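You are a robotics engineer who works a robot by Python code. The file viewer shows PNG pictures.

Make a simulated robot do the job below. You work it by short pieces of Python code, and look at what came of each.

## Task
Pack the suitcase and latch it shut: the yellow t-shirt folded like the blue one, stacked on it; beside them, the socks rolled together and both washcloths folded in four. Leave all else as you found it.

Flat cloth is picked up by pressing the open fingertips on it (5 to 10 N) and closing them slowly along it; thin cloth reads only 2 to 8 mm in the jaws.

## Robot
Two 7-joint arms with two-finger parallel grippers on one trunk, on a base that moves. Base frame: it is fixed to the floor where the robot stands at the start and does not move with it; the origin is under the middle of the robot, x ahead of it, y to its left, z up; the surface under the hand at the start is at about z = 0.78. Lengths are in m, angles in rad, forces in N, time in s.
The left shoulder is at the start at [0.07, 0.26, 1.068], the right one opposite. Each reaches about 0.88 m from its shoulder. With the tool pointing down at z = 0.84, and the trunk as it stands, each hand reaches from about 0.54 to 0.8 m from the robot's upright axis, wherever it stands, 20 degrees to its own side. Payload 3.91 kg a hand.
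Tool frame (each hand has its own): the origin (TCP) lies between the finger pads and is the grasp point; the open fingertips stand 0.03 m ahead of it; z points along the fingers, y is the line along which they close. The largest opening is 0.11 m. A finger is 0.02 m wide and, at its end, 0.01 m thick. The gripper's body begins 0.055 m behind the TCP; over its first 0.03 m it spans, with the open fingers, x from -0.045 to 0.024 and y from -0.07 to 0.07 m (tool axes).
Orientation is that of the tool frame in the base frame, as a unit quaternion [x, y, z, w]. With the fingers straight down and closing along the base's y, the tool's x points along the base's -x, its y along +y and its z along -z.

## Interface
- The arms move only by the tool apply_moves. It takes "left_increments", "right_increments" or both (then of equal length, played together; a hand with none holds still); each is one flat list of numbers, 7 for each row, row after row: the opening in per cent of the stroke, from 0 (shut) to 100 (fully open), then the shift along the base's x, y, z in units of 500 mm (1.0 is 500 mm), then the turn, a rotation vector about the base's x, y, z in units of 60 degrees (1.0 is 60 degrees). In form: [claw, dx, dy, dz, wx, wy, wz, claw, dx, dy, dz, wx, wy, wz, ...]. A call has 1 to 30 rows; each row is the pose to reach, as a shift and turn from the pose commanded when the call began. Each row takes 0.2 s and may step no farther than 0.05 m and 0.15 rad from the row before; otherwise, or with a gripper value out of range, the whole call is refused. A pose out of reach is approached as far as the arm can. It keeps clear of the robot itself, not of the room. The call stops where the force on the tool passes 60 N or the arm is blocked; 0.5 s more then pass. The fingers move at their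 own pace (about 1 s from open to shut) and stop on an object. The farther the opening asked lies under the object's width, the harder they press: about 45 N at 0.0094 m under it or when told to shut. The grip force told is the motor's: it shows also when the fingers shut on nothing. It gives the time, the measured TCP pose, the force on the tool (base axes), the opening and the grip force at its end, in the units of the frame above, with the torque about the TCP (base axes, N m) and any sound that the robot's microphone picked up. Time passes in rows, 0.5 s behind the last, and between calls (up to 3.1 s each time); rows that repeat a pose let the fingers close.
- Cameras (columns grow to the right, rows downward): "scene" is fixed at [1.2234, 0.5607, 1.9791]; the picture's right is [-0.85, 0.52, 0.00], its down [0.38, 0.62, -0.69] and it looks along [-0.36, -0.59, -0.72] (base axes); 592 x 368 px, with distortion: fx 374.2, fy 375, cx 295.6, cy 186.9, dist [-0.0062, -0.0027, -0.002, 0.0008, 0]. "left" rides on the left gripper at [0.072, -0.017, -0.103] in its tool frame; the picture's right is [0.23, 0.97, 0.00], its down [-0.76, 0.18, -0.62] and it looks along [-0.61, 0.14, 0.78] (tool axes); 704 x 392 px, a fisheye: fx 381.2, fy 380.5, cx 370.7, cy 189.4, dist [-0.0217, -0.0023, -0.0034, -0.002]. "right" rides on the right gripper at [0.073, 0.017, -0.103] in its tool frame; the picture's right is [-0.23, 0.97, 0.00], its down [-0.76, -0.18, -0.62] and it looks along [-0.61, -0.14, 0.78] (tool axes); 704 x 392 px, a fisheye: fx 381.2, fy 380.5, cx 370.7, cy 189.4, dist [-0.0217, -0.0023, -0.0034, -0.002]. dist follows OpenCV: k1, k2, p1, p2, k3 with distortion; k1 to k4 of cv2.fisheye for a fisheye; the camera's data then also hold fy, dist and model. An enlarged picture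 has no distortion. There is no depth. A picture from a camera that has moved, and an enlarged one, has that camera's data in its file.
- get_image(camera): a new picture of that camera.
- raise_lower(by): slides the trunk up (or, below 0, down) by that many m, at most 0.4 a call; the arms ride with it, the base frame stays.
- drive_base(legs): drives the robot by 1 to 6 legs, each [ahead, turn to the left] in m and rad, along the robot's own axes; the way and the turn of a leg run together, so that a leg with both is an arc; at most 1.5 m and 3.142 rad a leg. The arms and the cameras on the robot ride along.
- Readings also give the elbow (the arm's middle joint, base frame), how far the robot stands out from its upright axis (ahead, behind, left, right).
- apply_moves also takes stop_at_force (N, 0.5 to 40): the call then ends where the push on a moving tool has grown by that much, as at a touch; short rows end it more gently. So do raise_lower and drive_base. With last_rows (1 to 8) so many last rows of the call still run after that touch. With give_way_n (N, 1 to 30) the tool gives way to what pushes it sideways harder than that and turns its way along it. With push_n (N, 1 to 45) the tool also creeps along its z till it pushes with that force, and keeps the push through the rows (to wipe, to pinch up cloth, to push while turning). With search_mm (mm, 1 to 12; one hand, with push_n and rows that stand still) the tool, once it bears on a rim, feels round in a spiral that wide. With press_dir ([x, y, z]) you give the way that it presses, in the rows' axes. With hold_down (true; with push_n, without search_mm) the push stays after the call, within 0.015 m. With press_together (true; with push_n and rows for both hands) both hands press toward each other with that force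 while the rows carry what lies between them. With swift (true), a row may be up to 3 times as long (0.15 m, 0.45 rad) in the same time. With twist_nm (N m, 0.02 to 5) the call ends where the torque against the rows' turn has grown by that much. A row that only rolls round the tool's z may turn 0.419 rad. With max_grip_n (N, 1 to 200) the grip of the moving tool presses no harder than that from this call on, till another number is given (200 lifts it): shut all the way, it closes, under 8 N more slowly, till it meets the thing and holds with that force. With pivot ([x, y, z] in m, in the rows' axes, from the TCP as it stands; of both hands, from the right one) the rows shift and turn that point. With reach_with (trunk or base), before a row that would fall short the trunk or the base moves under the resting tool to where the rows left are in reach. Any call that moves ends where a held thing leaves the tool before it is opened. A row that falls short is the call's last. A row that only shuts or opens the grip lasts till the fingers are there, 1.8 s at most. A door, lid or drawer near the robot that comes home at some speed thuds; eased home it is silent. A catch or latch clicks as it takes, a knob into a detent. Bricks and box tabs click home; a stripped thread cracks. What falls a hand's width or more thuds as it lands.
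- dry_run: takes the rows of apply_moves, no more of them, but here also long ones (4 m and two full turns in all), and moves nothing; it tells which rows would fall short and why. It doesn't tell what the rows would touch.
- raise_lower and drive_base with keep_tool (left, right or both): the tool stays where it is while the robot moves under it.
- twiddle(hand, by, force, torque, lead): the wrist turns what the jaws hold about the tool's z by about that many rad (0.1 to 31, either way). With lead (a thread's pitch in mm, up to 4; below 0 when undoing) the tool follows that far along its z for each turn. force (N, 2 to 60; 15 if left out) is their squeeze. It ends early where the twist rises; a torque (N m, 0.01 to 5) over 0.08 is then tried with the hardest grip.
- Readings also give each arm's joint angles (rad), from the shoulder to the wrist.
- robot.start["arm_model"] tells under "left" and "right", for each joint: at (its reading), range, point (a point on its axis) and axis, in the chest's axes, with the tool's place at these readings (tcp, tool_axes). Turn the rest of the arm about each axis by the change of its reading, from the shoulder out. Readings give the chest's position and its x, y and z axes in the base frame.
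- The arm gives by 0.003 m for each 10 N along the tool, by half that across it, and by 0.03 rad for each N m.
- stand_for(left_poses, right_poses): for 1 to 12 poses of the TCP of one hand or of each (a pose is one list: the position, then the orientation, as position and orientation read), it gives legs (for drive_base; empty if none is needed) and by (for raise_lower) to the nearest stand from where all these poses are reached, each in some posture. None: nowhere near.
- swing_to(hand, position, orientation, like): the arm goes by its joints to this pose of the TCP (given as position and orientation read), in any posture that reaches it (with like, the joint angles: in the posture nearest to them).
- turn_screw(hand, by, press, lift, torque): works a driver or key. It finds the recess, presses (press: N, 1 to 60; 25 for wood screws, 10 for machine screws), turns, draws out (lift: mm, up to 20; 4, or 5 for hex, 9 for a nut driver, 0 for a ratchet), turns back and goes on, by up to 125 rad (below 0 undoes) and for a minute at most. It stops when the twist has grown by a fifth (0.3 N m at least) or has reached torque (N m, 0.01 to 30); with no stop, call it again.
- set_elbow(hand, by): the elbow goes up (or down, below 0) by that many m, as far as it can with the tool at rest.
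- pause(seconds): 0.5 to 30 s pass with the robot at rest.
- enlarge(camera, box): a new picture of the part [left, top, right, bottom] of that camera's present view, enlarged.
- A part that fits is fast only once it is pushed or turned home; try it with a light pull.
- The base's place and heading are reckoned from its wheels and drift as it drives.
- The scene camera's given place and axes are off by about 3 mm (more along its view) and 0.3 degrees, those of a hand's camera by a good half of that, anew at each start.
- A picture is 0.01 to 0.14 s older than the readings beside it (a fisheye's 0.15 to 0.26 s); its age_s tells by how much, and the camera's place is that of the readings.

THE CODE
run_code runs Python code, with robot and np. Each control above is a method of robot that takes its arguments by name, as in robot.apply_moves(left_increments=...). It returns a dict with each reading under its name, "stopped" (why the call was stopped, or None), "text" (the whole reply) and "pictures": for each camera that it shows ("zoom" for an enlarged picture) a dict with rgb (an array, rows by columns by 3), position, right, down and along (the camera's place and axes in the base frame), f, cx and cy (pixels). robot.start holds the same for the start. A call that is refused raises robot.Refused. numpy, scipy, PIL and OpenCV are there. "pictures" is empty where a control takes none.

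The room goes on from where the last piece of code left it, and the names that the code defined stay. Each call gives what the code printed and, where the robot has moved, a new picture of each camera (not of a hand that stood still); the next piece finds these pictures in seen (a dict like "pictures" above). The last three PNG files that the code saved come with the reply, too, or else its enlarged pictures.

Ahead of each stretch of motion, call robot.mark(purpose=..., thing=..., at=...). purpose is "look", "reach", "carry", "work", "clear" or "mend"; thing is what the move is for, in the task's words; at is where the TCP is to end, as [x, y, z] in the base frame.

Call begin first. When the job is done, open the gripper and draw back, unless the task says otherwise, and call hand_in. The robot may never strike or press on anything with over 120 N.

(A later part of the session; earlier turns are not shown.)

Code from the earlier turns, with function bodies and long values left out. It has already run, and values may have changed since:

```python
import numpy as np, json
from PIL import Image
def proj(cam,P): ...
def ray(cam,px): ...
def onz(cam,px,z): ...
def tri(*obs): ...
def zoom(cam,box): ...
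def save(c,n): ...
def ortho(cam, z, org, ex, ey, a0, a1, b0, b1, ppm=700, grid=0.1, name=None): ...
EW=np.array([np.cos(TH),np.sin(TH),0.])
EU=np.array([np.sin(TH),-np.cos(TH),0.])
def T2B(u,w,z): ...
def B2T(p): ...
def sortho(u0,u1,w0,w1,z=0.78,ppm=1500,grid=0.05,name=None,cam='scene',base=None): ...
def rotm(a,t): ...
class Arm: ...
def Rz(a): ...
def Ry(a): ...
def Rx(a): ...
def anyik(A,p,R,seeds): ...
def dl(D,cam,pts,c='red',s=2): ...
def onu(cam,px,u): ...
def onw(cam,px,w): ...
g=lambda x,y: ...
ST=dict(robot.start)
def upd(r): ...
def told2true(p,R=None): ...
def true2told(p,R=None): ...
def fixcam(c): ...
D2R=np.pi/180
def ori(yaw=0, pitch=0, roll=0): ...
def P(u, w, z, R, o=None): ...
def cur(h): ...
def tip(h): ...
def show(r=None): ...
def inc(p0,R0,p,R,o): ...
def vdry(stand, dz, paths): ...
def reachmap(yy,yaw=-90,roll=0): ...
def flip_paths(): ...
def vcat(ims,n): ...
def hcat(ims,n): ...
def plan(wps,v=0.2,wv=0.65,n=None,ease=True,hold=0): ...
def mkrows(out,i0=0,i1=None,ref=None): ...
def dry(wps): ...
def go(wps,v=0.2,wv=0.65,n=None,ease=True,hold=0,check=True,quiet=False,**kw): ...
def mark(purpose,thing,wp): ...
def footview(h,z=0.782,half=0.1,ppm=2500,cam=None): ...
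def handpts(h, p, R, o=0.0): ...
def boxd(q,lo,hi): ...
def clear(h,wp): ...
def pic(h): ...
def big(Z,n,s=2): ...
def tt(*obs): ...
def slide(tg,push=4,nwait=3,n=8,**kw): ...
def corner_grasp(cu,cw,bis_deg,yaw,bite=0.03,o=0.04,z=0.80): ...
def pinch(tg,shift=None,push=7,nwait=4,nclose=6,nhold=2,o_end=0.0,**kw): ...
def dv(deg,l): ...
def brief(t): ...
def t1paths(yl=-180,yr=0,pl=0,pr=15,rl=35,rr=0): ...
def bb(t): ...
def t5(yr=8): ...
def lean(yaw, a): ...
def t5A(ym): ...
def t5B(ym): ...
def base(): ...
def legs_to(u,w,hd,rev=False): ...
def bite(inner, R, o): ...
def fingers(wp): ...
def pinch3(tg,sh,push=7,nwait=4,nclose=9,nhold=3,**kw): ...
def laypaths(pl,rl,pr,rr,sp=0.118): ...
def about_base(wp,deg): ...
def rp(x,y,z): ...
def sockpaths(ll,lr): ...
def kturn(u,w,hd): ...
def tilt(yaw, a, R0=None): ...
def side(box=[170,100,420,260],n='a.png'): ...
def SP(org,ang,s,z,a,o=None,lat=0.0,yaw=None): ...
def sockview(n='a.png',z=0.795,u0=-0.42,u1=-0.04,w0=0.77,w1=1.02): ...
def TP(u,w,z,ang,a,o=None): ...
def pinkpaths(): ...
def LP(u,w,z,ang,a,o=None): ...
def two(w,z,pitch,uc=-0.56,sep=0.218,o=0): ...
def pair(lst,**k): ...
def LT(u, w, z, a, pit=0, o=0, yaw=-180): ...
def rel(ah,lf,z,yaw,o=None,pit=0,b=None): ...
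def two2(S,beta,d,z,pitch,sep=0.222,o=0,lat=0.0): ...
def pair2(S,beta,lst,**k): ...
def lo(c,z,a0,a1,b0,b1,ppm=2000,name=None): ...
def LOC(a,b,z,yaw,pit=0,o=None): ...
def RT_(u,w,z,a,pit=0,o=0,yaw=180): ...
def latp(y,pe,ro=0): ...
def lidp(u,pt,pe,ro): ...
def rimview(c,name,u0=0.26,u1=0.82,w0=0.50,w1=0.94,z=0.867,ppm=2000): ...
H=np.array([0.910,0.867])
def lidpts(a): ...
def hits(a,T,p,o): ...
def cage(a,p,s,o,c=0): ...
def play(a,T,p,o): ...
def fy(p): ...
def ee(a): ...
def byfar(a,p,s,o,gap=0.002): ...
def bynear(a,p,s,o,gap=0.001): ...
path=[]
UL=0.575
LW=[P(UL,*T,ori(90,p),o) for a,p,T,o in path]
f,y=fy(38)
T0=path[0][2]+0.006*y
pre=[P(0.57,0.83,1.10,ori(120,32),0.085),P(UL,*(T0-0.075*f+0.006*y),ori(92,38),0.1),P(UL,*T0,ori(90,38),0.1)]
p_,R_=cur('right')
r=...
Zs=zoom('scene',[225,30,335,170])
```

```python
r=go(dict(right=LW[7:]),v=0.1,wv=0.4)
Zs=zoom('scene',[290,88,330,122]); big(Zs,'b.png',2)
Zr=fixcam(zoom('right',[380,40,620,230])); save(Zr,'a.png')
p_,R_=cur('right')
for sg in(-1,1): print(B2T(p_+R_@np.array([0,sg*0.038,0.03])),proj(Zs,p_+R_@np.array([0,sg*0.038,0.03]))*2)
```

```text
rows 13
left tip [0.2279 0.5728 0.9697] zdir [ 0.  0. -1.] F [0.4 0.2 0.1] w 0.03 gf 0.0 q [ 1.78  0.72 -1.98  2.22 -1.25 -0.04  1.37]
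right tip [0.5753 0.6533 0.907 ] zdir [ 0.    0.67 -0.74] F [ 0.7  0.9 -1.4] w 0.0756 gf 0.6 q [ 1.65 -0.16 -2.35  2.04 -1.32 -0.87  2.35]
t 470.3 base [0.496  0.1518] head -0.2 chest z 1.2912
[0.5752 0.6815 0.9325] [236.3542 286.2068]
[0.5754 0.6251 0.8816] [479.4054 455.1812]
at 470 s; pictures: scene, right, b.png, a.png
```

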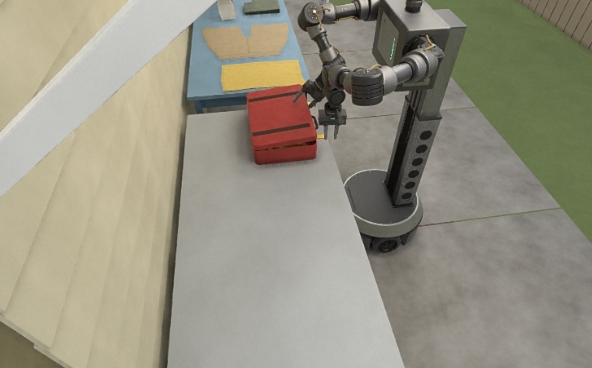

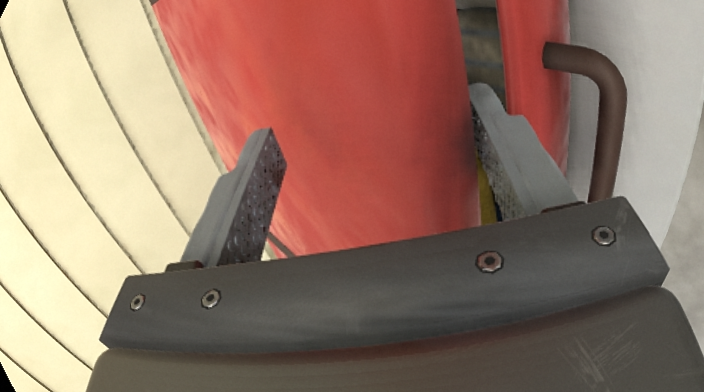

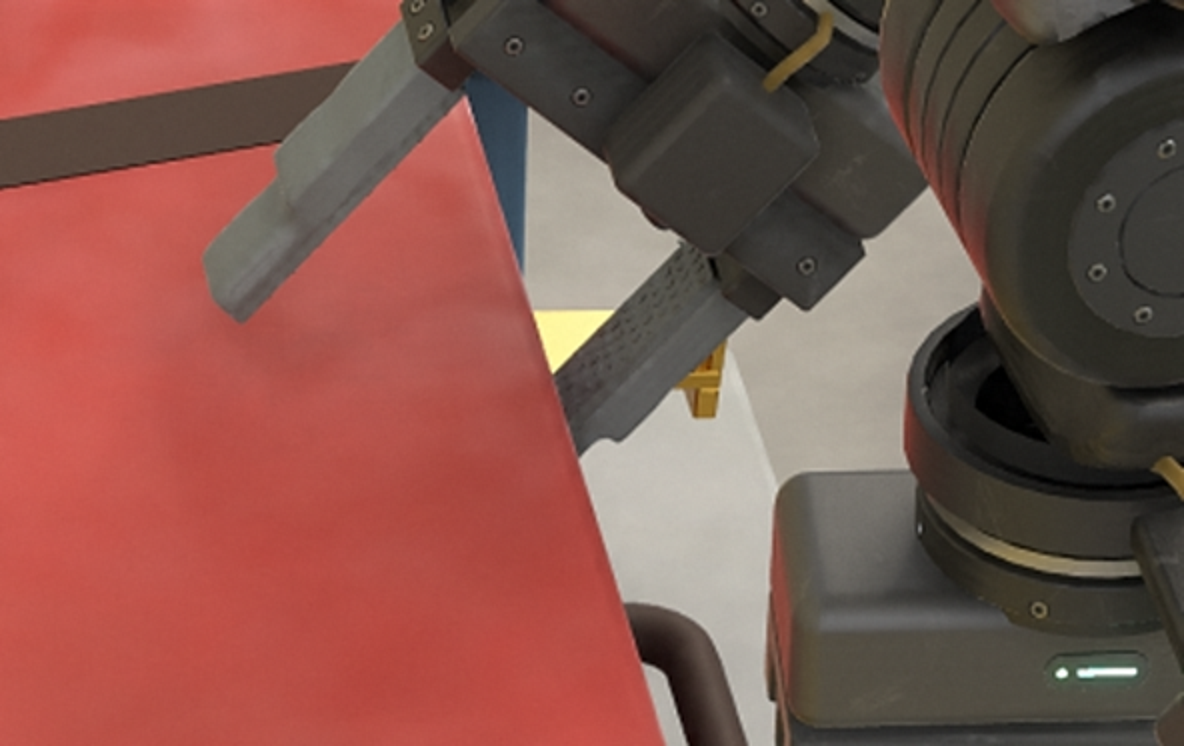

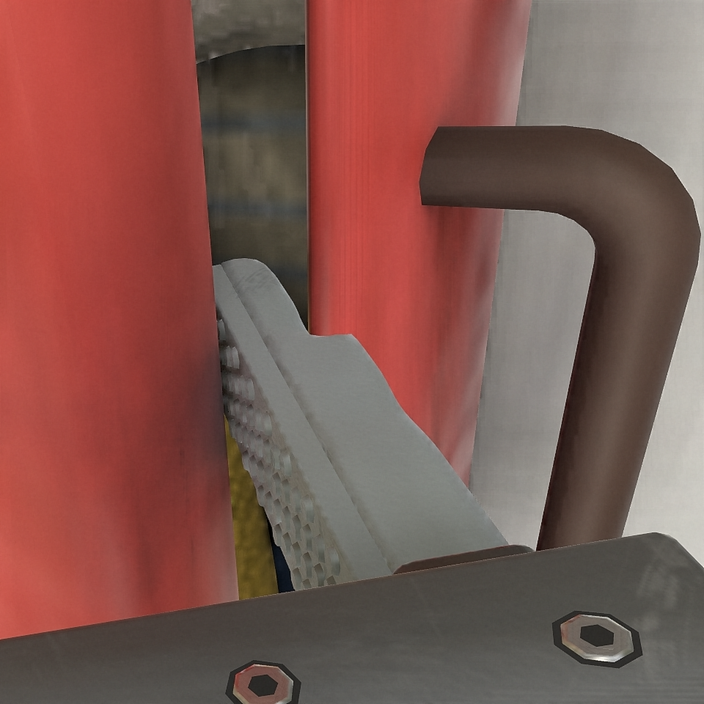

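```python
f,y=fy(42)
def NP(w,z,o=0.076): return P(UL,*(np.array([w,z])+o/2*y),ori(90,42),o)
W=[NP(0.6205,0.877),NP(0.616,0.8745),NP(0.611,0.8702),NP(0.606,0.866),NP(0.598,0.864)]
print(bb(dry(dict(right=W))))
r=go(dict(right=W),v=0.014)
print([l for l in r['text'].split('\n') if 'sound' in l.lower() or 'heard' in l.lower() or 'thud' in l.lower()], r['text'][:300])
Zs=zoom('scene',[240,80,340,170]); big(Zs,'b.png',2)
Zr=fixcam(zoom('right',[380,0,680,240])); save(Zr,'a.png')
Zl=fixcam(zoom('left',[300,90,480,260])); save(Zl,'c.png')
```

```text
every row is in reach
rows 14
left tip [0.2274 0.5725 0.9694] zdir [ 0.  0. -1.] F [ 0.3  0.  -0.1] w 0.03 gf 0.1 q [ 1.77  0.72 -1.99  2.22 -1.25 -0.04  1.37]
right tip [0.5743 0.6358 0.9015] zdir [ 0.    0.69 -0.72] F [-0.6 19.6 35.5] w 0.0713 gf 0.0 q [ 1.61 -0.24 -2.4   2.07 -1.45 -0.9   2.57]
t 473.2 base [0.4959 0.1519] head -0.2 chest z 1.2913
[] time_s: 473.2
left_position: [0.4469, -0.4416, 0.9994]
left_orientation: [0.861, 0.509, -0.001, 0.002]
left_contact_force: [-0.1, -0.3, -0.1]
left_moment: [0.05, -0.02, 0.0]
left_width: 0.03
left_finger_force: 0.1
left_joint angles: [1.773, 0.719, -1.986, 2.218, -1.253, -0.045, 1.368]
left_elbow: [0
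at 473 s; pictures: scene, right, b.png, a.png, c.png
```

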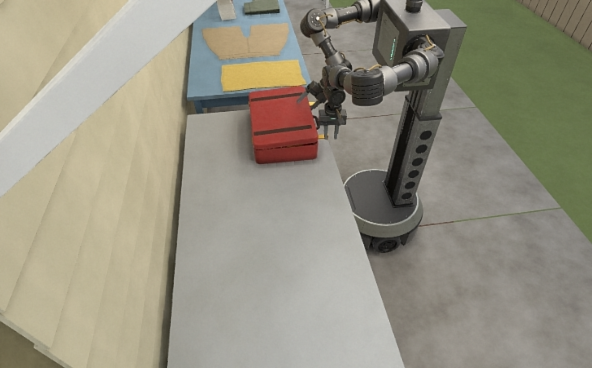

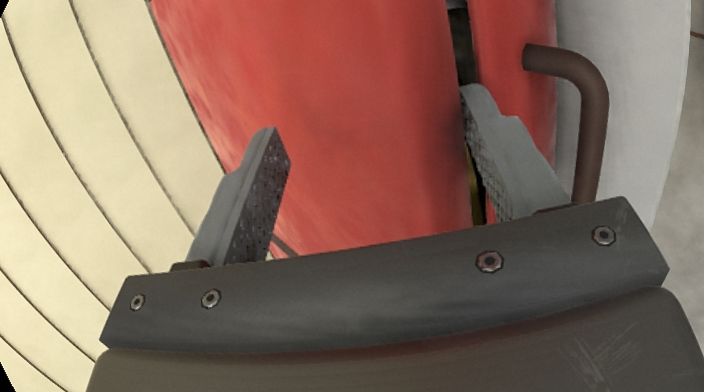

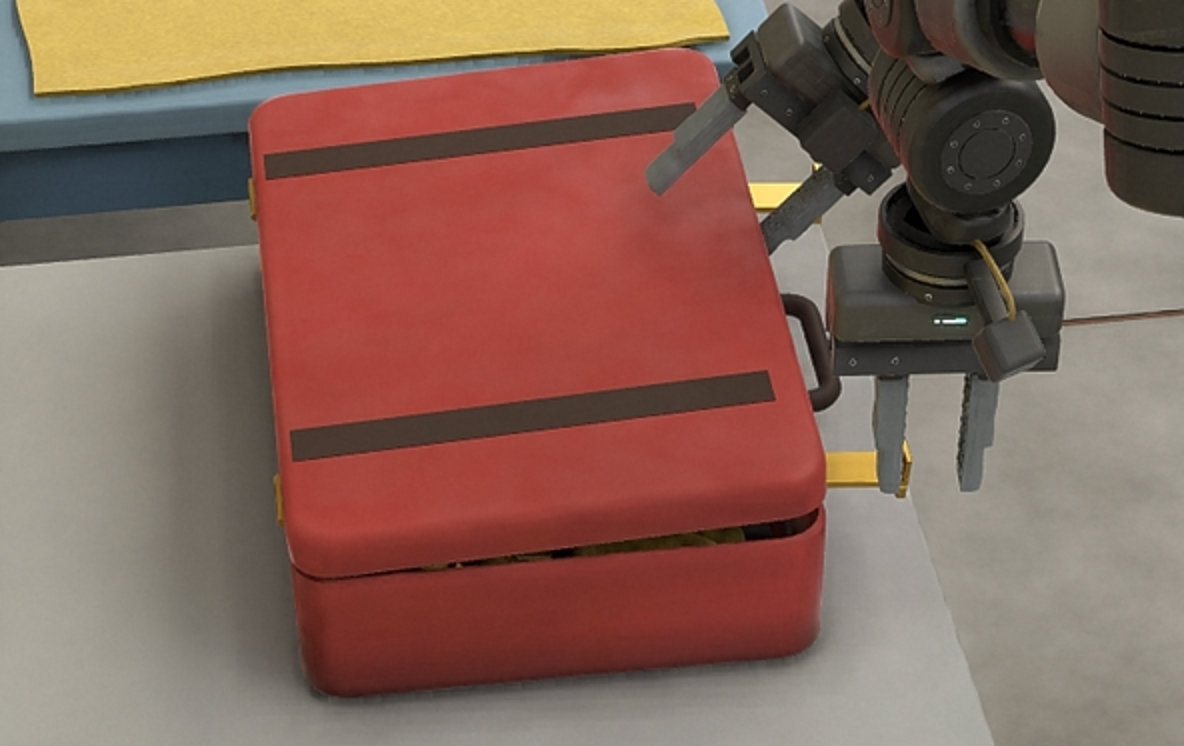

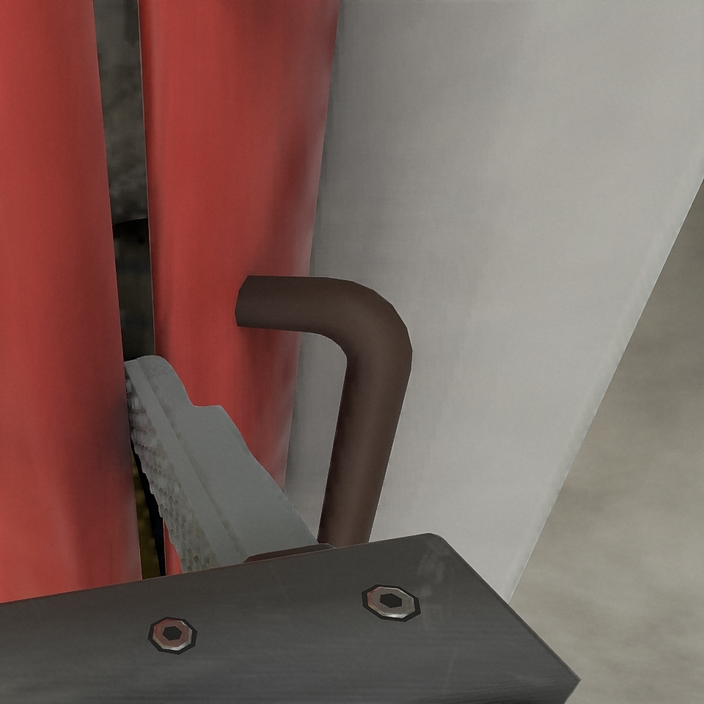

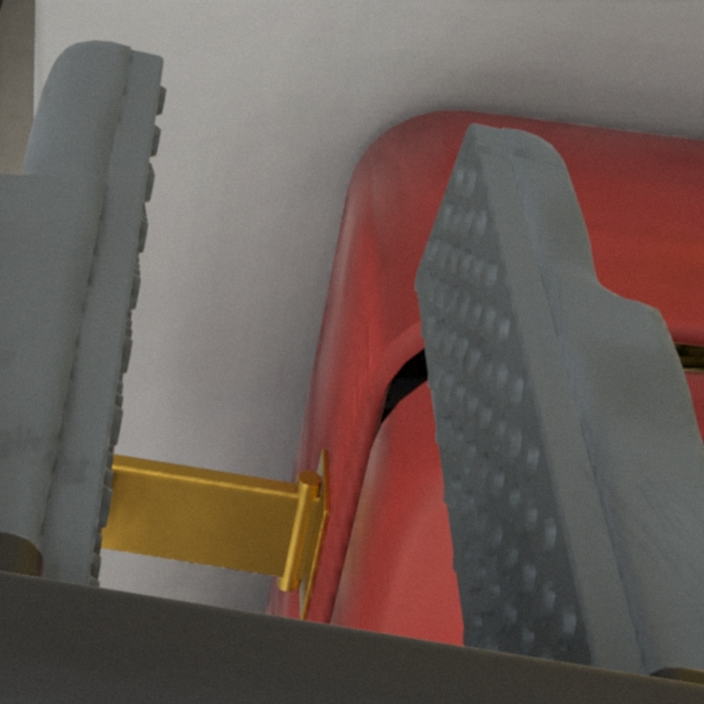

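```python
Zs=zoom('scene',[245,125,330,172])
I=ortho(Zs,0.783,[0,0],EU,EW,0.26,0.36,0.56,0.96,ppm=2500,grid=0.01)
Z0=None
print('front-left bottom',B2T(onz(Zs,(0,0),0.78)))
big(Zs,'b.png',2)
cr=pic('right')
for px in[(150,100),(155,300),(146,10)]: print('rim inner/top edge',[onw(Zr,px,w_).round(4) for w_ in(0.605,0.612)])
for px in[(340,10),(300,380),(288,470)]: print('wall foot',B2T(onz(Zr,px,0.783)).round(4))
for px in[(700,180),(515,590)]: print('table edge',B2T(onz(Zr,px,0.781)).round(4))
Zf=fixcam(zoom('right',[440,60,540,140])); save(Zf,'a.png')
for c in[(0.305,0.61,0.867),(0.305,0.908,0.867),(0.305,0.61,0.783),(0.305,0.908,0.783),(0.387,0.555,0.846)]: print(c,proj(Zs,T2B(*c))*2)
```

```text
front-left bottom [0.6508 0.9336 0.78  ]
rim inner/top edge [array([0.6365, 0.605 , 0.8635]), array([0.6354, 0.612 , 0.8522])]
rim inner/top edge [array([0.5977, 0.605 , 0.8652]), array([0.593, 0.612, 0.854])]
rim inner/top edge [array([0.65  , 0.605 , 0.8635]), array([0.6502, 0.612 , 0.8522])]
wall foot [0.6396 0.5998 0.783 ]
wall foot [0.5371 0.5991 0.783 ]
wall foot [0.4971 0.5997 0.783 ]
table edge [0.5949 0.524  0.781 ]
table edge [0.4677 0.522  0.781 ]
(0.305, 0.61, 0.867) [1009.8599  322.638 ]
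(0.305, 0.908, 0.867) [108.4257 408.2335]
(0.305, 0.61, 0.783) [999.481 512.041]
(0.305, 0.908, 0.783) [129.04   597.8943]
(0.387, 0.555, 0.846) [1119.9622  203.2966]
at 473 s; pictures: b.png, a.png
```

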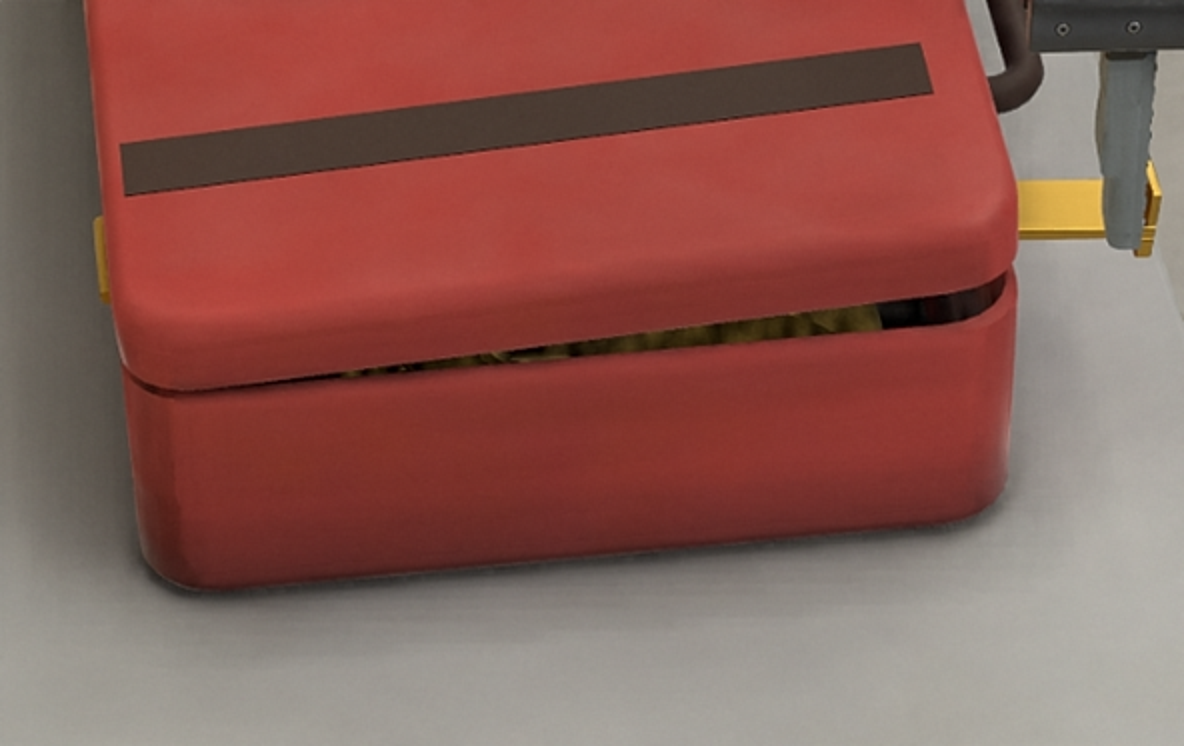

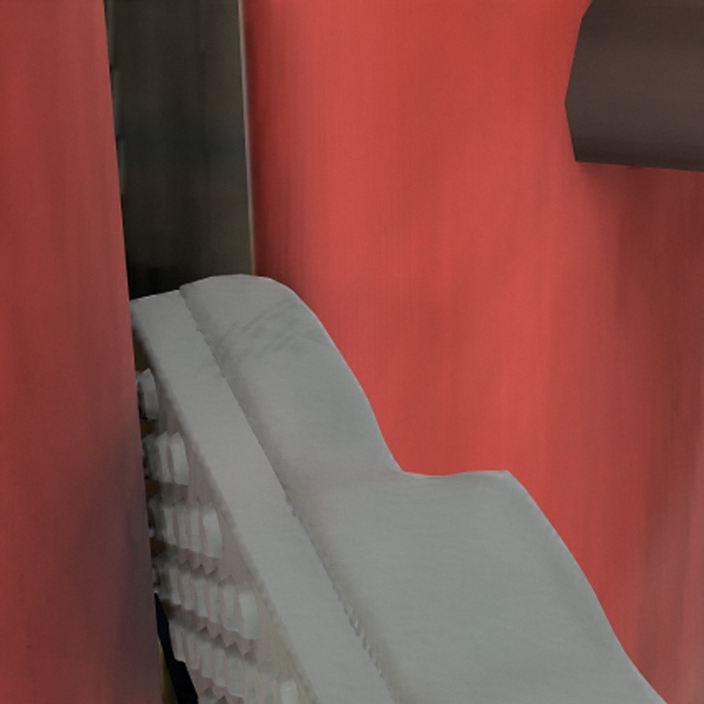

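```python
ref={'right':NP(0.598,0.864)}
out={'right':[NP(0.601,0.869),NP(0.605,0.874),NP(0.6085,0.8785),NP(0.6085,0.8785)]}
r=upd(robot.apply_moves(**mkrows(out,ref=ref))); show(r)
if np.linalg.norm(ST['right_contact_force'])<5:
    W=[NP(0.6045,0.8775),NP(0.6015,0.874),NP(0.598,0.871),NP(0.592,0.8685),NP(0.585,0.87)]
    r=go(dict(right=W),v=0.014,stop_at_force=6)
    print([k for k in r.keys()]); print(r['text'][-400:])
Zs=zoom('scene',[240,80,340,170]); big(Zs,'b.png',2)
Zr=fixcam(zoom('right',[380,0,680,240])); save(Zr,'a.png')
```

```text
left tip [0.2282 0.5725 0.9704] zdir [ 0.  0. -1.] F [0.4 0.2 0.2] w 0.03 gf 0.0 q [ 1.78  0.72 -1.98  2.22 -1.25 -0.04  1.37]
right tip [0.5742 0.6358 0.9038] zdir [-0.    0.67 -0.74] F [-0.5 -0.1 -2.3] w 0.0759 gf 1.2 q [ 1.63 -0.21 -2.36  2.08 -1.4  -0.87  2.48]
t 474.2 base [0.4959 0.1517] head -0.2 chest z 1.2909
rows 12
left tip [0.2279 0.5729 0.9698] zdir [ 0.  0. -1.] F [ 0.2 -0.   0. ] w 0.03 gf 0.0 q [ 1.78  0.72 -1.98  2.22 -1.25 -0.04  1.37]
right tip [0.5753 0.6146 0.8963] zdir [-0.    0.67 -0.74] F [-0.   1.6  0.3] w 0.0756 gf 0.1 q [ 1.63 -0.32 -2.46  2.13 -1.42 -0.86  2.66]
t 476.9 base [0.496  0.1518] head -0.2 chest z 1.2907
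['stopped', 'text', 'time_s', 'left_position', 'left_orientation', 'left_contact_force', 'left_moment', 'left_width', 'left_finger_force', 'left_joint angles', 'left_elbow', 'right_position', 'right_orientation', 'right_contact_force', 'right_moment', 'right_width', 'right_finger_force', 'right_joint angles', 'right_elbow', "right joints allow a turn about the tool's z of", 'trunk travel left (down, up)', 'robot x, y, heading', 'stands out', 'chest position', 'chest axes', 'heard', 'pictures']
26, -1.417, -0.864, 2.665]
right_elbow: [0.294, -0.805, 1.289]
right joints allow a turn about the tool's z of: [0.349, -5.585]
trunk travel left (down, up): [-0.801, 0.139]
robot x, y, heading: [-0.0456, -0.5224, -0.409]
stands out: [0.5, 0.28, 0.56, 0.33]
chest position: [-0.0449, -0.5229, 1.2907]
chest axes: [[0.9164, -0.4003, -0.0002], [0.4003, 0.9164, -0.0001], [0.0002, 0.0, 1.0]]
heard: thud
at 477 s; pictures: scene, right, b.png, a.png
```

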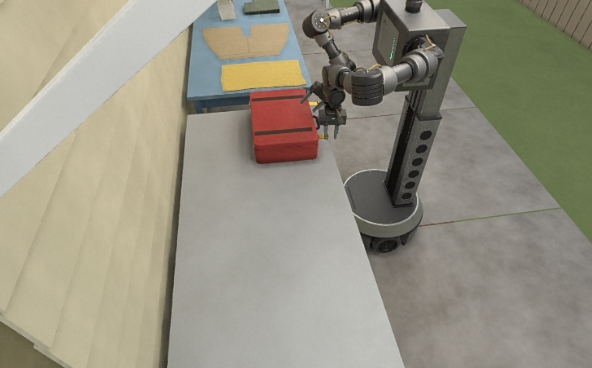

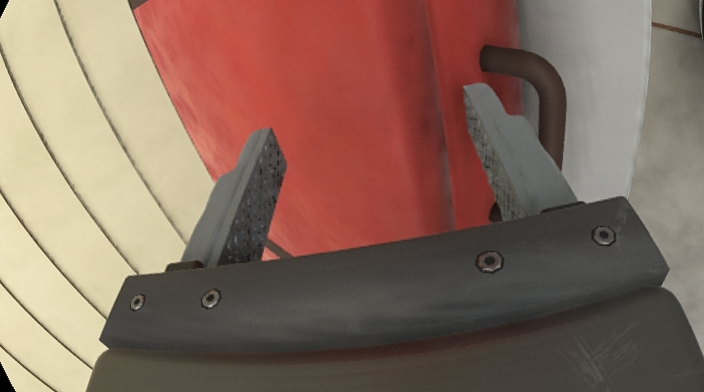

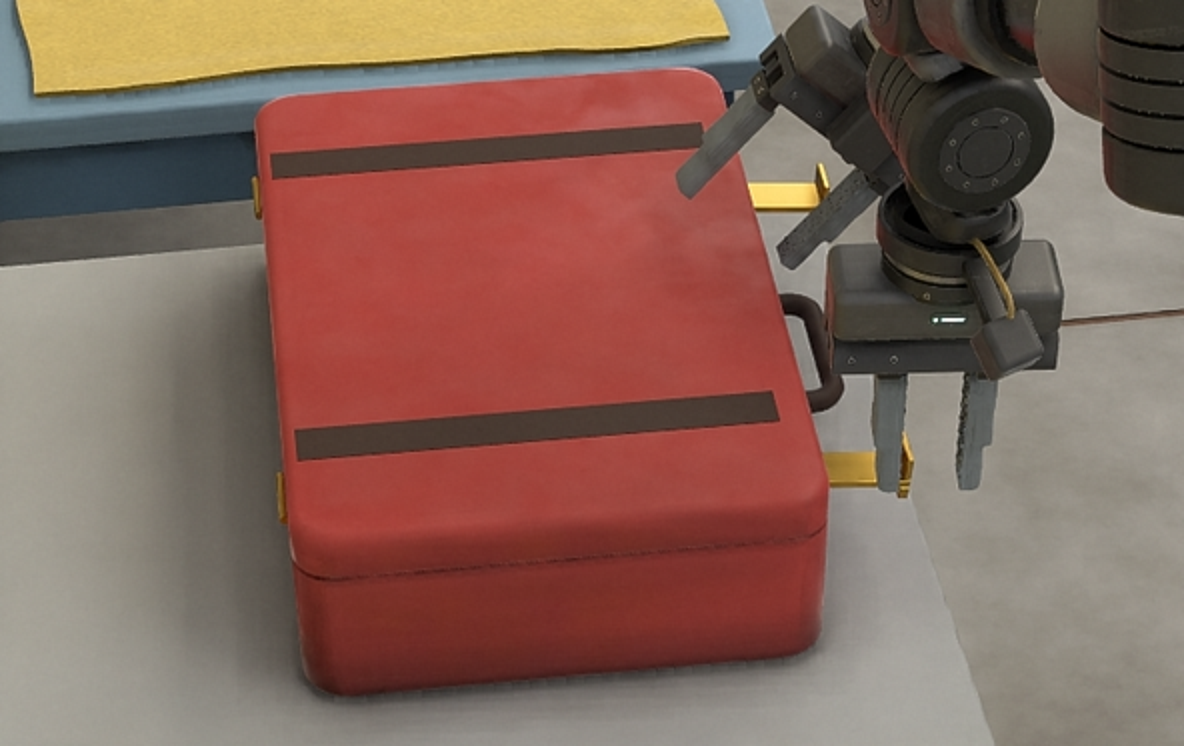

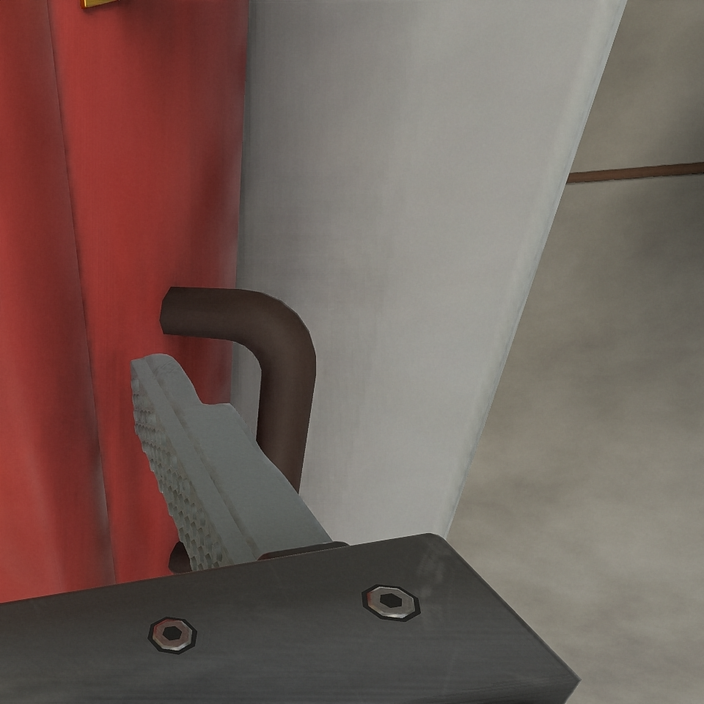

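```python
Z1=zoom('scene',[304,94,326,112]); Z2=zoom('scene',[312,126,334,146])
hcat([Image.fromarray(Z1['rgb']),Image.fromarray(Z2['rgb'])],'a.png')
Zl=fixcam(zoom('left',[310,170,420,260])); save(Zl,'c.png')
cr=pic('right'); cl=pic('left')
# where do the latches fall in the hand cameras?
for c in(cr,cl): print([proj(c,T2B(u,w,0.846)).round(0) for u in(0.387,0.665) for w in(0.55,0.6)])
try:
    Zr=fixcam(zoom('right',[400,0,620,60])); save(Zr,'b.png')
except Exception as e: print(e)
```

```text
[array([534., 336.]), array([479., 310.]), array([ 549., -123.]), array([ 428., -110.])]
[array([321., 209.]), array([376., 215.]), array([315., 349.]), array([349., 352.])]
at 477 s; pictures: a.png, c.png, b.png
```

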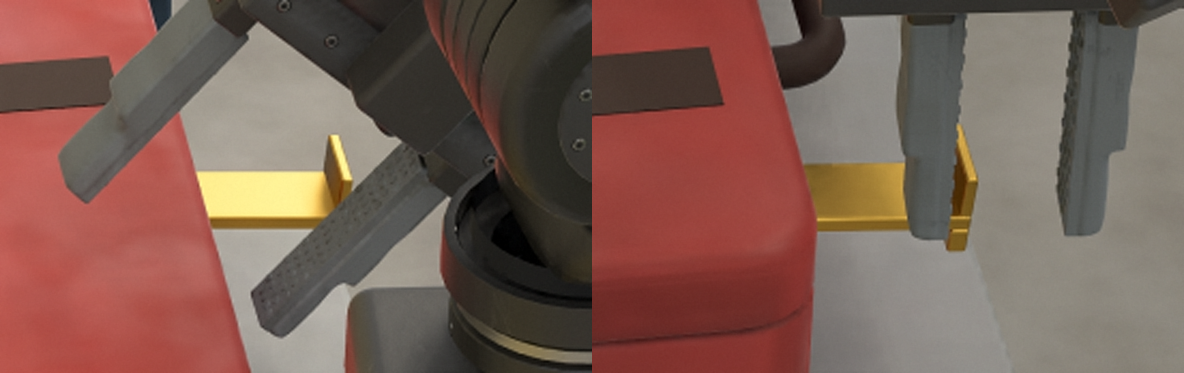

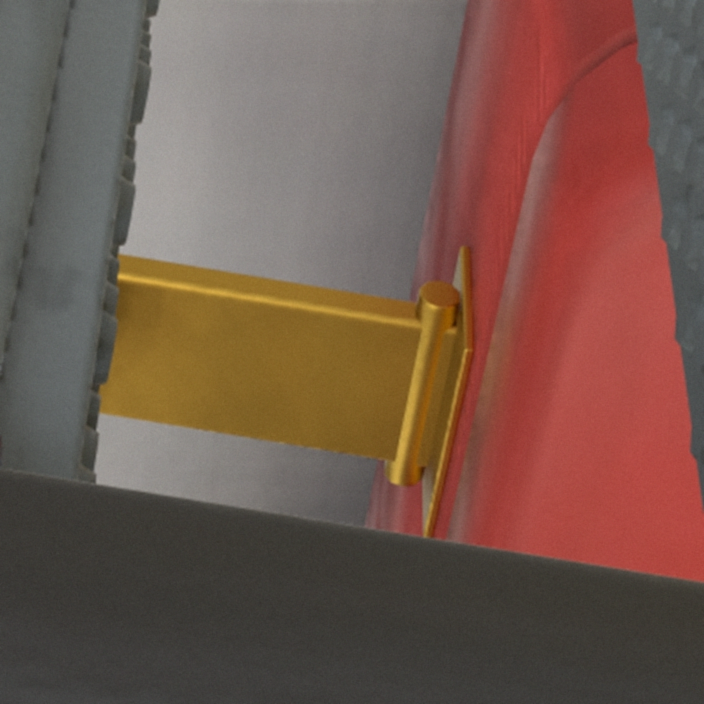

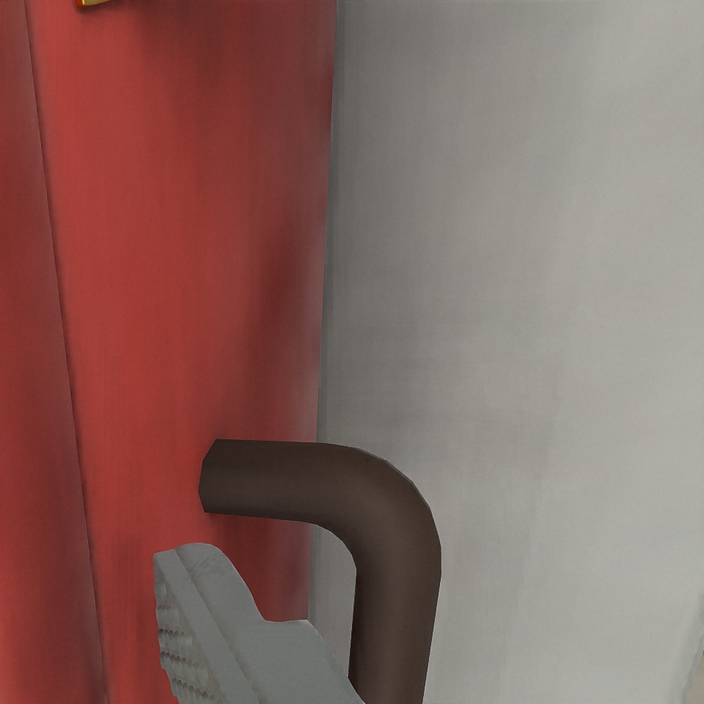

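```python
for u in(0.371,0.375):
    print('u',u)
    for nm,px in[('hook top outer',(384,181)),('plate top end',(380,215)),('plate bottom end',(378,230)),('tab bottom outer',(373,250)),('tab bottom inner',(357,251)),('plate bottom near hinge',(228,232)),('plate top near hinge',(228,221))]:
        print('  ',nm,onu(Z2,px,u).round(4))
    print('   pin',onu(Zl,(439,296),u-0.001).round(4),'plate top',onu(Zl,(122,279),u).round(4),'plate bottom',onu(Zl,(124,257),u).round(4),'back plate top',onu(Zl,(470,350),u-0.005).round(4),onu(Zl,(467,247),u-0.005).round(4))
for u in(0.651,0.655):
    for nm,px in[('hook top outer',(351,180)),('hook far top',(336,136)),('plate bottom',(215,229)),('plate top',(215,218))]: print(u,nm,onu(Z1,px,u+(0.028 if 'far' in nm else 0)).round(4))
# seam and top of the lid, wall foot
for px in[(25,0),(105,700)]: print('seam',B2T(onz(Zr,px,0.867)).round(4))
for px in[(337,0),(308,615)]: print('foot',B2T(onz(Zr,px,0.783)).round(4))
print('back plate corner R',onw(Zr,(82,7),0.6).round(4))
Zs=zoom('scene',[240,80,340,170])
for nm,px in[('strap L front',(779,420)),('strap L back',(298,460)),('strap R back',(273,180))]: print(nm,B2T(onz(Zs,g(*px),0.892)).round(4))
```

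```text
u 0.371
   hook top outer [0.371  0.544  0.8608]
   plate top end [0.371  0.5444 0.8478]
   plate bottom end [0.371  0.5447 0.8421]
   tab bottom outer [0.371  0.5457 0.8344]
   tab bottom inner [0.371  0.5507 0.8346]
   plate bottom near hinge [0.371  0.5911 0.8467]
   plate top near hinge [0.371  0.5913 0.851 ]
   pin [0.37   0.6001 0.8542] plate top [0.371  0.5565 0.8559] plate bottom [0.371  0.5563 0.8513] back plate top [0.366  0.6034 0.869 ] [0.366  0.6036 0.8478]
u 0.375
   hook top outer [0.375  0.543  0.8575]
   plate top end [0.375  0.5434 0.8445]
   plate bottom end [0.375  0.5436 0.8387]
   tab bottom outer [0.375  0.5447 0.8311]
   tab bottom inner [0.375  0.5497 0.8313]
   plate bottom near hinge [0.375  0.5902 0.8434]
   plate top near hinge [0.375  0.5904 0.8477]
   pin [0.374  0.6008 0.8496] plate top [0.375  0.5563 0.8514] plate bottom [0.375  0.5562 0.8467] back plate top [0.37   0.6042 0.8646] [0.37   0.6043 0.843 ]
0.651 hook top outer [0.651  0.5398 0.8601]
0.651 hook far top [0.679  0.5395 0.859 ]
0.651 plate bottom [0.651  0.5853 0.8453]
0.651 plate top [0.651  0.5855 0.8496]
0.655 hook top outer [0.655  0.5389 0.8574]
0.655 hook far top [0.683  0.5387 0.8563]
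0.655 plate bottom [0.655  0.5846 0.8425]
0.655 plate top [0.655  0.5847 0.8469]
seam [0.6562 0.5986 0.867 ]
seam [0.5541 0.5998 0.867 ]
foot [0.647  0.5962 0.783 ]
foot [0.5281 0.597  0.783 ]
back plate corner R [0.6544 0.6    0.8532]
strap L front [0.3808 0.6213 0.892 ]
strap L back [0.3841 0.8925 0.892 ]
strap R back [0.662  0.8885 0.892 ]
at 477 s; pictures: 855_zoom.png
```

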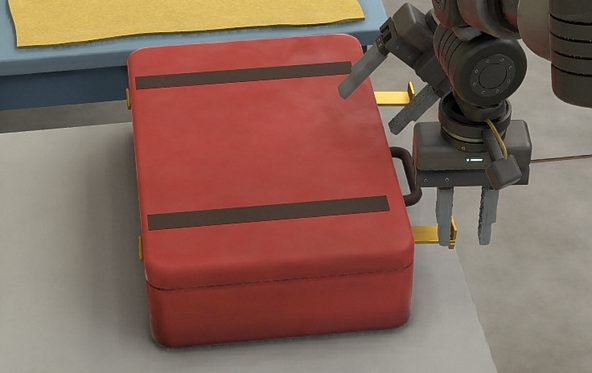

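```python
def latchpts(phi):
    q=[(x,-0.0025) for x in np.arange(0.004,0.052,0.001)]+[(x,z) for x in(0.046,0.051) for z in np.arange(-0.010,0.0156,0.001)]
    q=np.array(q); c,s=np.cos(phi*D2R),np.sin(phi*D2R)
    return np.c_[-(q[:,0]*c-q[:,1]*s),q[:,0]*s+q[:,1]*c]   # (dw,dz) from the pin
def minphi(Q,p,phi0=0):
    f,x=fy(p)
    for phi in np.arange(phi0,120,0.5):
        d=latchpts(phi)-Q; s=-(d@f); xx=d@x
        if not((s>=0)&(s<=0.085)&(xx<=0)&(xx>=-0.02)).any(): return phi
def Qarc(th,r): return np.array([-r*np.cos(th*D2R),r*np.sin(th*D2R)])
PP=40
QS=[Qarc(-38,0.047),Qarc(-20,0.042),Qarc(0,0.038),Qarc(22,0.036),Qarc(45,0.035),Qarc(62,0.036),Qarc(75,0.037),Qarc(86,0.037)]
for off in[(0,0),(0.003,0),(-0.003,0),(0,0.003),(0,-0.003)]:
    ph=0; o=[]
    for Q in QS: ph=minphi(Q+off,PP,ph); o.append(ph)
    print(off,o)
PIN={'R':(0.667,0.5945,0.847),'L':(0.387,0.600,0.847)}
def LQ(k,Q,p=PP,ro=0,yaw=180,du=0):
    f,x=fy(p); T=np.array(PIN[k][1:])+Q-0.01*x; return P(PIN[k][0]+du,*T,ori(yaw,p,ro),0)
for p,ro in[(40,0),(40,-12),(35,0),(35,-12),(40,-20),(45,-25)]:
    pre=[P(0.60,0.56,0.915,ori(115,40,ro/3),0.05),P(0.66,0.505,0.87,ori(160,p,ro),0.0),LQ('R',QS[0]+[-0.025,0.0],p,ro)]
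    print(p,ro,bb(dry(dict(right=pre+[LQ('R',Q,p,ro) for Q in QS])))[:200])
for p,ro in[(40,0),(40,12),(35,0),(35,12),(40,20),(45,25)]:
    pre=[P(0.30,0.52,0.92,ori(-140,20,ro/2),0.0),LQ('L',QS[0]+[-0.025,0.0],p,ro,-180)]
    print('left',p,ro,bb(dry(dict(left=pre+[LQ('L',Q,p,ro,-180) for Q in QS],right=[P(0.60,0.6,0.96,ori(100,20))]+[P(0.62,0.72,0.9,ori(100,0))]*9)))[:200])
```

```text
(0, 0) [np.float64(0.0), np.float64(12.0), np.float64(27.5), np.float64(42.5), np.float64(59.0), np.float64(71.5), np.float64(82.0), np.float64(90.0)]
(0.003, 0) [np.float64(2.0), np.float64(15.5), np.float64(30.5), np.float64(45.0), np.float64(61.5), np.float64(74.5), np.float64(85.0), np.float64(94.5)]
(-0.003, 0) [np.float64(0.0), np.float64(8.0), np.float64(24.0), np.float64(39.5), np.float64(56.0), np.float64(69.0), np.float64(79.0), np.float64(87.0)]
(0, 0.003) [np.float64(1.5), np.float64(15.0), np.float64(30.0), np.float64(44.5), np.float64(61.0), np.float64(74.0), np.float64(84.5), np.float64(92.5)]
(0, -0.003) [np.float64(0.0), np.float64(8.5), np.float64(24.5), np.float64(40.0), np.float64(56.5), np.float64(69.5), np.float64(79.5), np.float64(90.0)]
40 0 right : row 1, 2, 3, 4, 5, 6, 7, 8, 9, 10, 11 (row 1: joint 2, 3, 5 at its end; short by 0.029 m and 0.192 rad)
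40 -12 right : row 1, 2, 3, 4, 5, 6, 7, 8, 9, 10, 11 (row 1: joint 2, 3, 5 at its end; short by 0.027 m and 0.175 rad)
35 0 right : row 1, 2, 3, 4, 5, 6, 7, 8 (row 1: joint 2, 3, 5 at its end; short by 0.029 m and 0.192 rad)
35 -12 right : row 1, 2, 3, 4, 5, 6, 7 (row 1: joint 2, 3, 5 at its end; short by 0.027 m and 0.175 rad)
40 -20 right : row 1, 2, 3, 4, 5, 6, 7, 8, 9, 10, 11 (row 1: joint 2, 3, 5 at its end; short by 0.027 m and 0.192 rad)
45 -25 right : row 1, 2, 3, 4, 5, 6, 7, 8, 9, 10, 11 (row 1: joint 2, 3, 5 at its end; short by 0.029 m and 0.209 rad)
left 40 0 left : row 1, 2, 3, 4, 5, 6, 7, 8 (row 1: joint 3, 4 at its end; short by 0.006 m and 0.035 rad)
left 40 12 left : row 1, 2, 3, 4, 5, 6, 7 (row 1: joint 3, 4 at its end; short by 0.007 m and 0.052 rad)
left 35 0 left : row 1, 2 (row 1: joint 3, 4 at its end; short by 0.006 m and 0.035 rad)
left 35 12 left : row 1 (row 1: joint 3, 4 at its end; short by 0.007 m and 0.052 rad)
left 40 20 left : row 1, 2 (row 1: joint 3, 4 at its end; short by 0.006 m and 0.052 rad)
left 45 25 every row is in reach
at 477 s; pictures: scene
```

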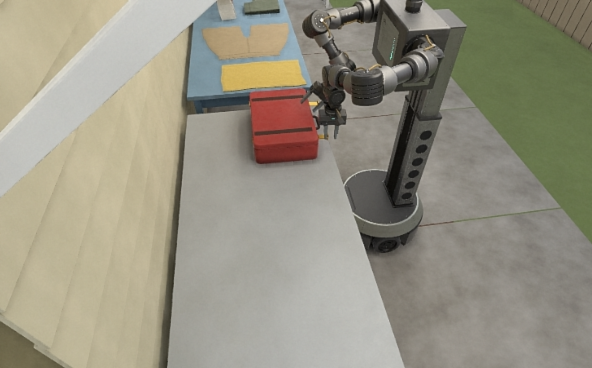

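```python
b=base()
for w0 in(0.08,0.05,0.02):
    st=(b[0],w0,b[2]); sh=w0-b[1]
    for p,ro in[(40,0),(40,-10),(35,0)]:
        pre=[P(0.62,0.50,0.895,ori(130,p,ro/2),0.05),P(0.66,0.505,0.85,ori(170,p,ro),0.0),LQ('R',QS[0]+[-0.02,0.0],p,ro)]
        rr=pre+[LQ('R',Q,p,ro) for Q in QS]
        hl=[P(0.35,0.58,0.97,ori(-95,5))]+[P(0.50,0.67,0.892,ori(-90,10))]*(len(rr)-1)
        print(w0,p,ro,'R:',bb(vdry(st,0.222,dict(right=rr,left=hl))['text'])[:160])
        r2=[P(0.62,0.54,0.90,ori(180,p,ro)),P(0.45,0.51,0.88,ori(180,p,ro*2)),LQ('L',QS[0]+[-0.02,0.0],p,ro*2)]+[LQ('L',Q,p,ro*2) for Q in QS]
        print(w0,p,ro,'L by right:',bb(vdry(st,0.222,dict(right=r2,left=[P(0.42,0.70,0.892,ori(-90,10))]*len(r2)))['text'])[:160])
        ll=[P(0.42,0.58,0.95,ori(-130,25)),P(0.385,0.505,0.86,ori(-175,p,-ro)),LQ('L',QS[0]+[-0.02,0.0],p,-ro,-180)]+[LQ('L',Q,p,-ro,-180) for Q in QS]
        print(w0,p,ro,'L by left:',bb(vdry(st,0.222,dict(left=ll,right=[P(0.58,0.67,0.892,ori(130,10))]*len(ll)))['text'])[:160])
```

```text
0.08 40 0 R: right : row 1, 2, 3 (row 1: joint 2, 3, 5 at its end; short by 0.02 m and 0.209 rad)
0.08 40 0 L by right: right : row 2, 3 (row 2: joint 2, 5 at its end; short by 0.055 m and 0.0 rad)
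0.08 40 0 L by left: left : row 2 (row 2: joint 3, 5 at its end; short by 0.008 m and 0.052 rad)
0.08 40 -10 R: right : row 1, 2 (row 1: joint 3, 5 at its end; short by 0.027 m and 0.279 rad)
0.08 40 -10 L by right: every row is in reach
0.08 40 -10 L by left: every row is in reach
0.08 35 0 R: every row is in reach
0.08 35 0 L by right: right : row 3 (row 3: the arm would meet the robot's body; short by 0.008 m and 0.0 rad)
0.08 35 0 L by left: every row is in reach
0.05 40 0 R: every row is in reach
0.05 40 0 L by right: right : row 3 (row 3: the arm would meet the robot's body; short by 0.008 m and 0.0 rad)
0.05 40 0 L by left: every row is in reach
0.05 40 -10 R: every row is in reach
0.05 40 -10 L by right: every row is in reach
0.05 40 -10 L by left: every row is in reach
0.05 35 0 R: every row is in reach
0.05 35 0 L by right: every row is in reach
0.05 35 0 L by left: every row is in reach
0.02 40 0 R: every row is in reach
0.02 40 0 L by right: every row is in reach
0.02 40 0 L by left: every row is in reach
0.02 40 -10 R: every row is in reach
0.02 40 -10 L by right: every row is in reach
0.02 40 -10 L by left: every row is in reach
0.02 35 0 R: every row is in reach
0.02 35 0 L by right: every row is in reach
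0.02 35 0 L by left: every row is in reach
at 477 s; pictures: scene
```

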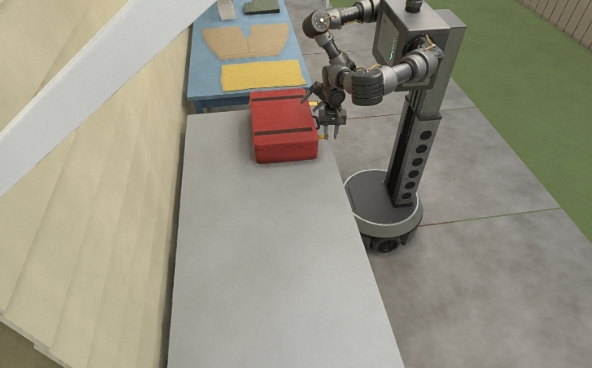

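```python
PP=36
mark('reach','suitcase latch',LQ('R',QS[0]+[-0.018,0.0],PP))
r=upd(robot.drive_base(legs=[[-0.108,0.0]])); show(r)
Wr=[P(0.62,0.505,0.885,ori(130,39),0.04),P(0.66,0.505,0.845,ori(170,PP),0.0),LQ('R',QS[0]+[-0.018,0.0],PP)]
Wl=[P(0.29,0.53,0.975,ori(-96,3),0.015),P(0.43,0.65,0.945,ori(-98,8),0.0),P(0.48,0.68,0.903,ori(-100,10),0.0)]
print(bb(dry(dict(left=Wl,right=Wr))))
r=go(dict(left=Wl,right=Wr),v=0.16,wv=0.65)
cr=pic('right')
Zr=fixcam(zoom('right',[230,0,500,170])); save(Zr,'a.png')
Z1=zoom('scene',[304,88,334,116]); big(Z1,'b.png',2)
print(proj(Z1,T2B(*tip('right')))*2)
```

```text
left tip [0.2276 0.4624 0.9706] zdir [ 0.  0. -1.] F [0.4 0.2 0. ] w 0.03 gf 0.1 q [ 1.78  0.72 -1.98  2.22 -1.25 -0.04  1.37]
right tip [0.5749 0.504  0.8972] zdir [ 0.    0.67 -0.74] F [-0.1  1.4  0.3] w 0.0756 gf 0.0 q [ 1.63 -0.32 -2.46  2.13 -1.42 -0.86  2.66]
t 478.5 base [0.4963 0.0415] head -0.9 chest z 1.2908
every row is in reach
rows 16
left tip [0.4798 0.6816 0.9019] zdir [-0.    0.17 -0.99] F [0.5 0.2 0.2] w 0.0 gf 31.9 q [ 1.57 -0.12 -2.06  0.96 -1.09  0.12  0.99]
right tip [0.6668 0.5331 0.8117] zdir [ 0.    0.59 -0.81] F [-0.3  1.3  0.3] w 0.0 gf 33.2 q [ 1.37  0.32 -2.25  1.96 -0.92 -1.08 -0.02]
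t 482.3 base [0.4963 0.0417] head -0.9 chest z 1.2913
[585.5308 546.7714]
at 482 s; pictures: scene, right, left, a.png, b.png
```

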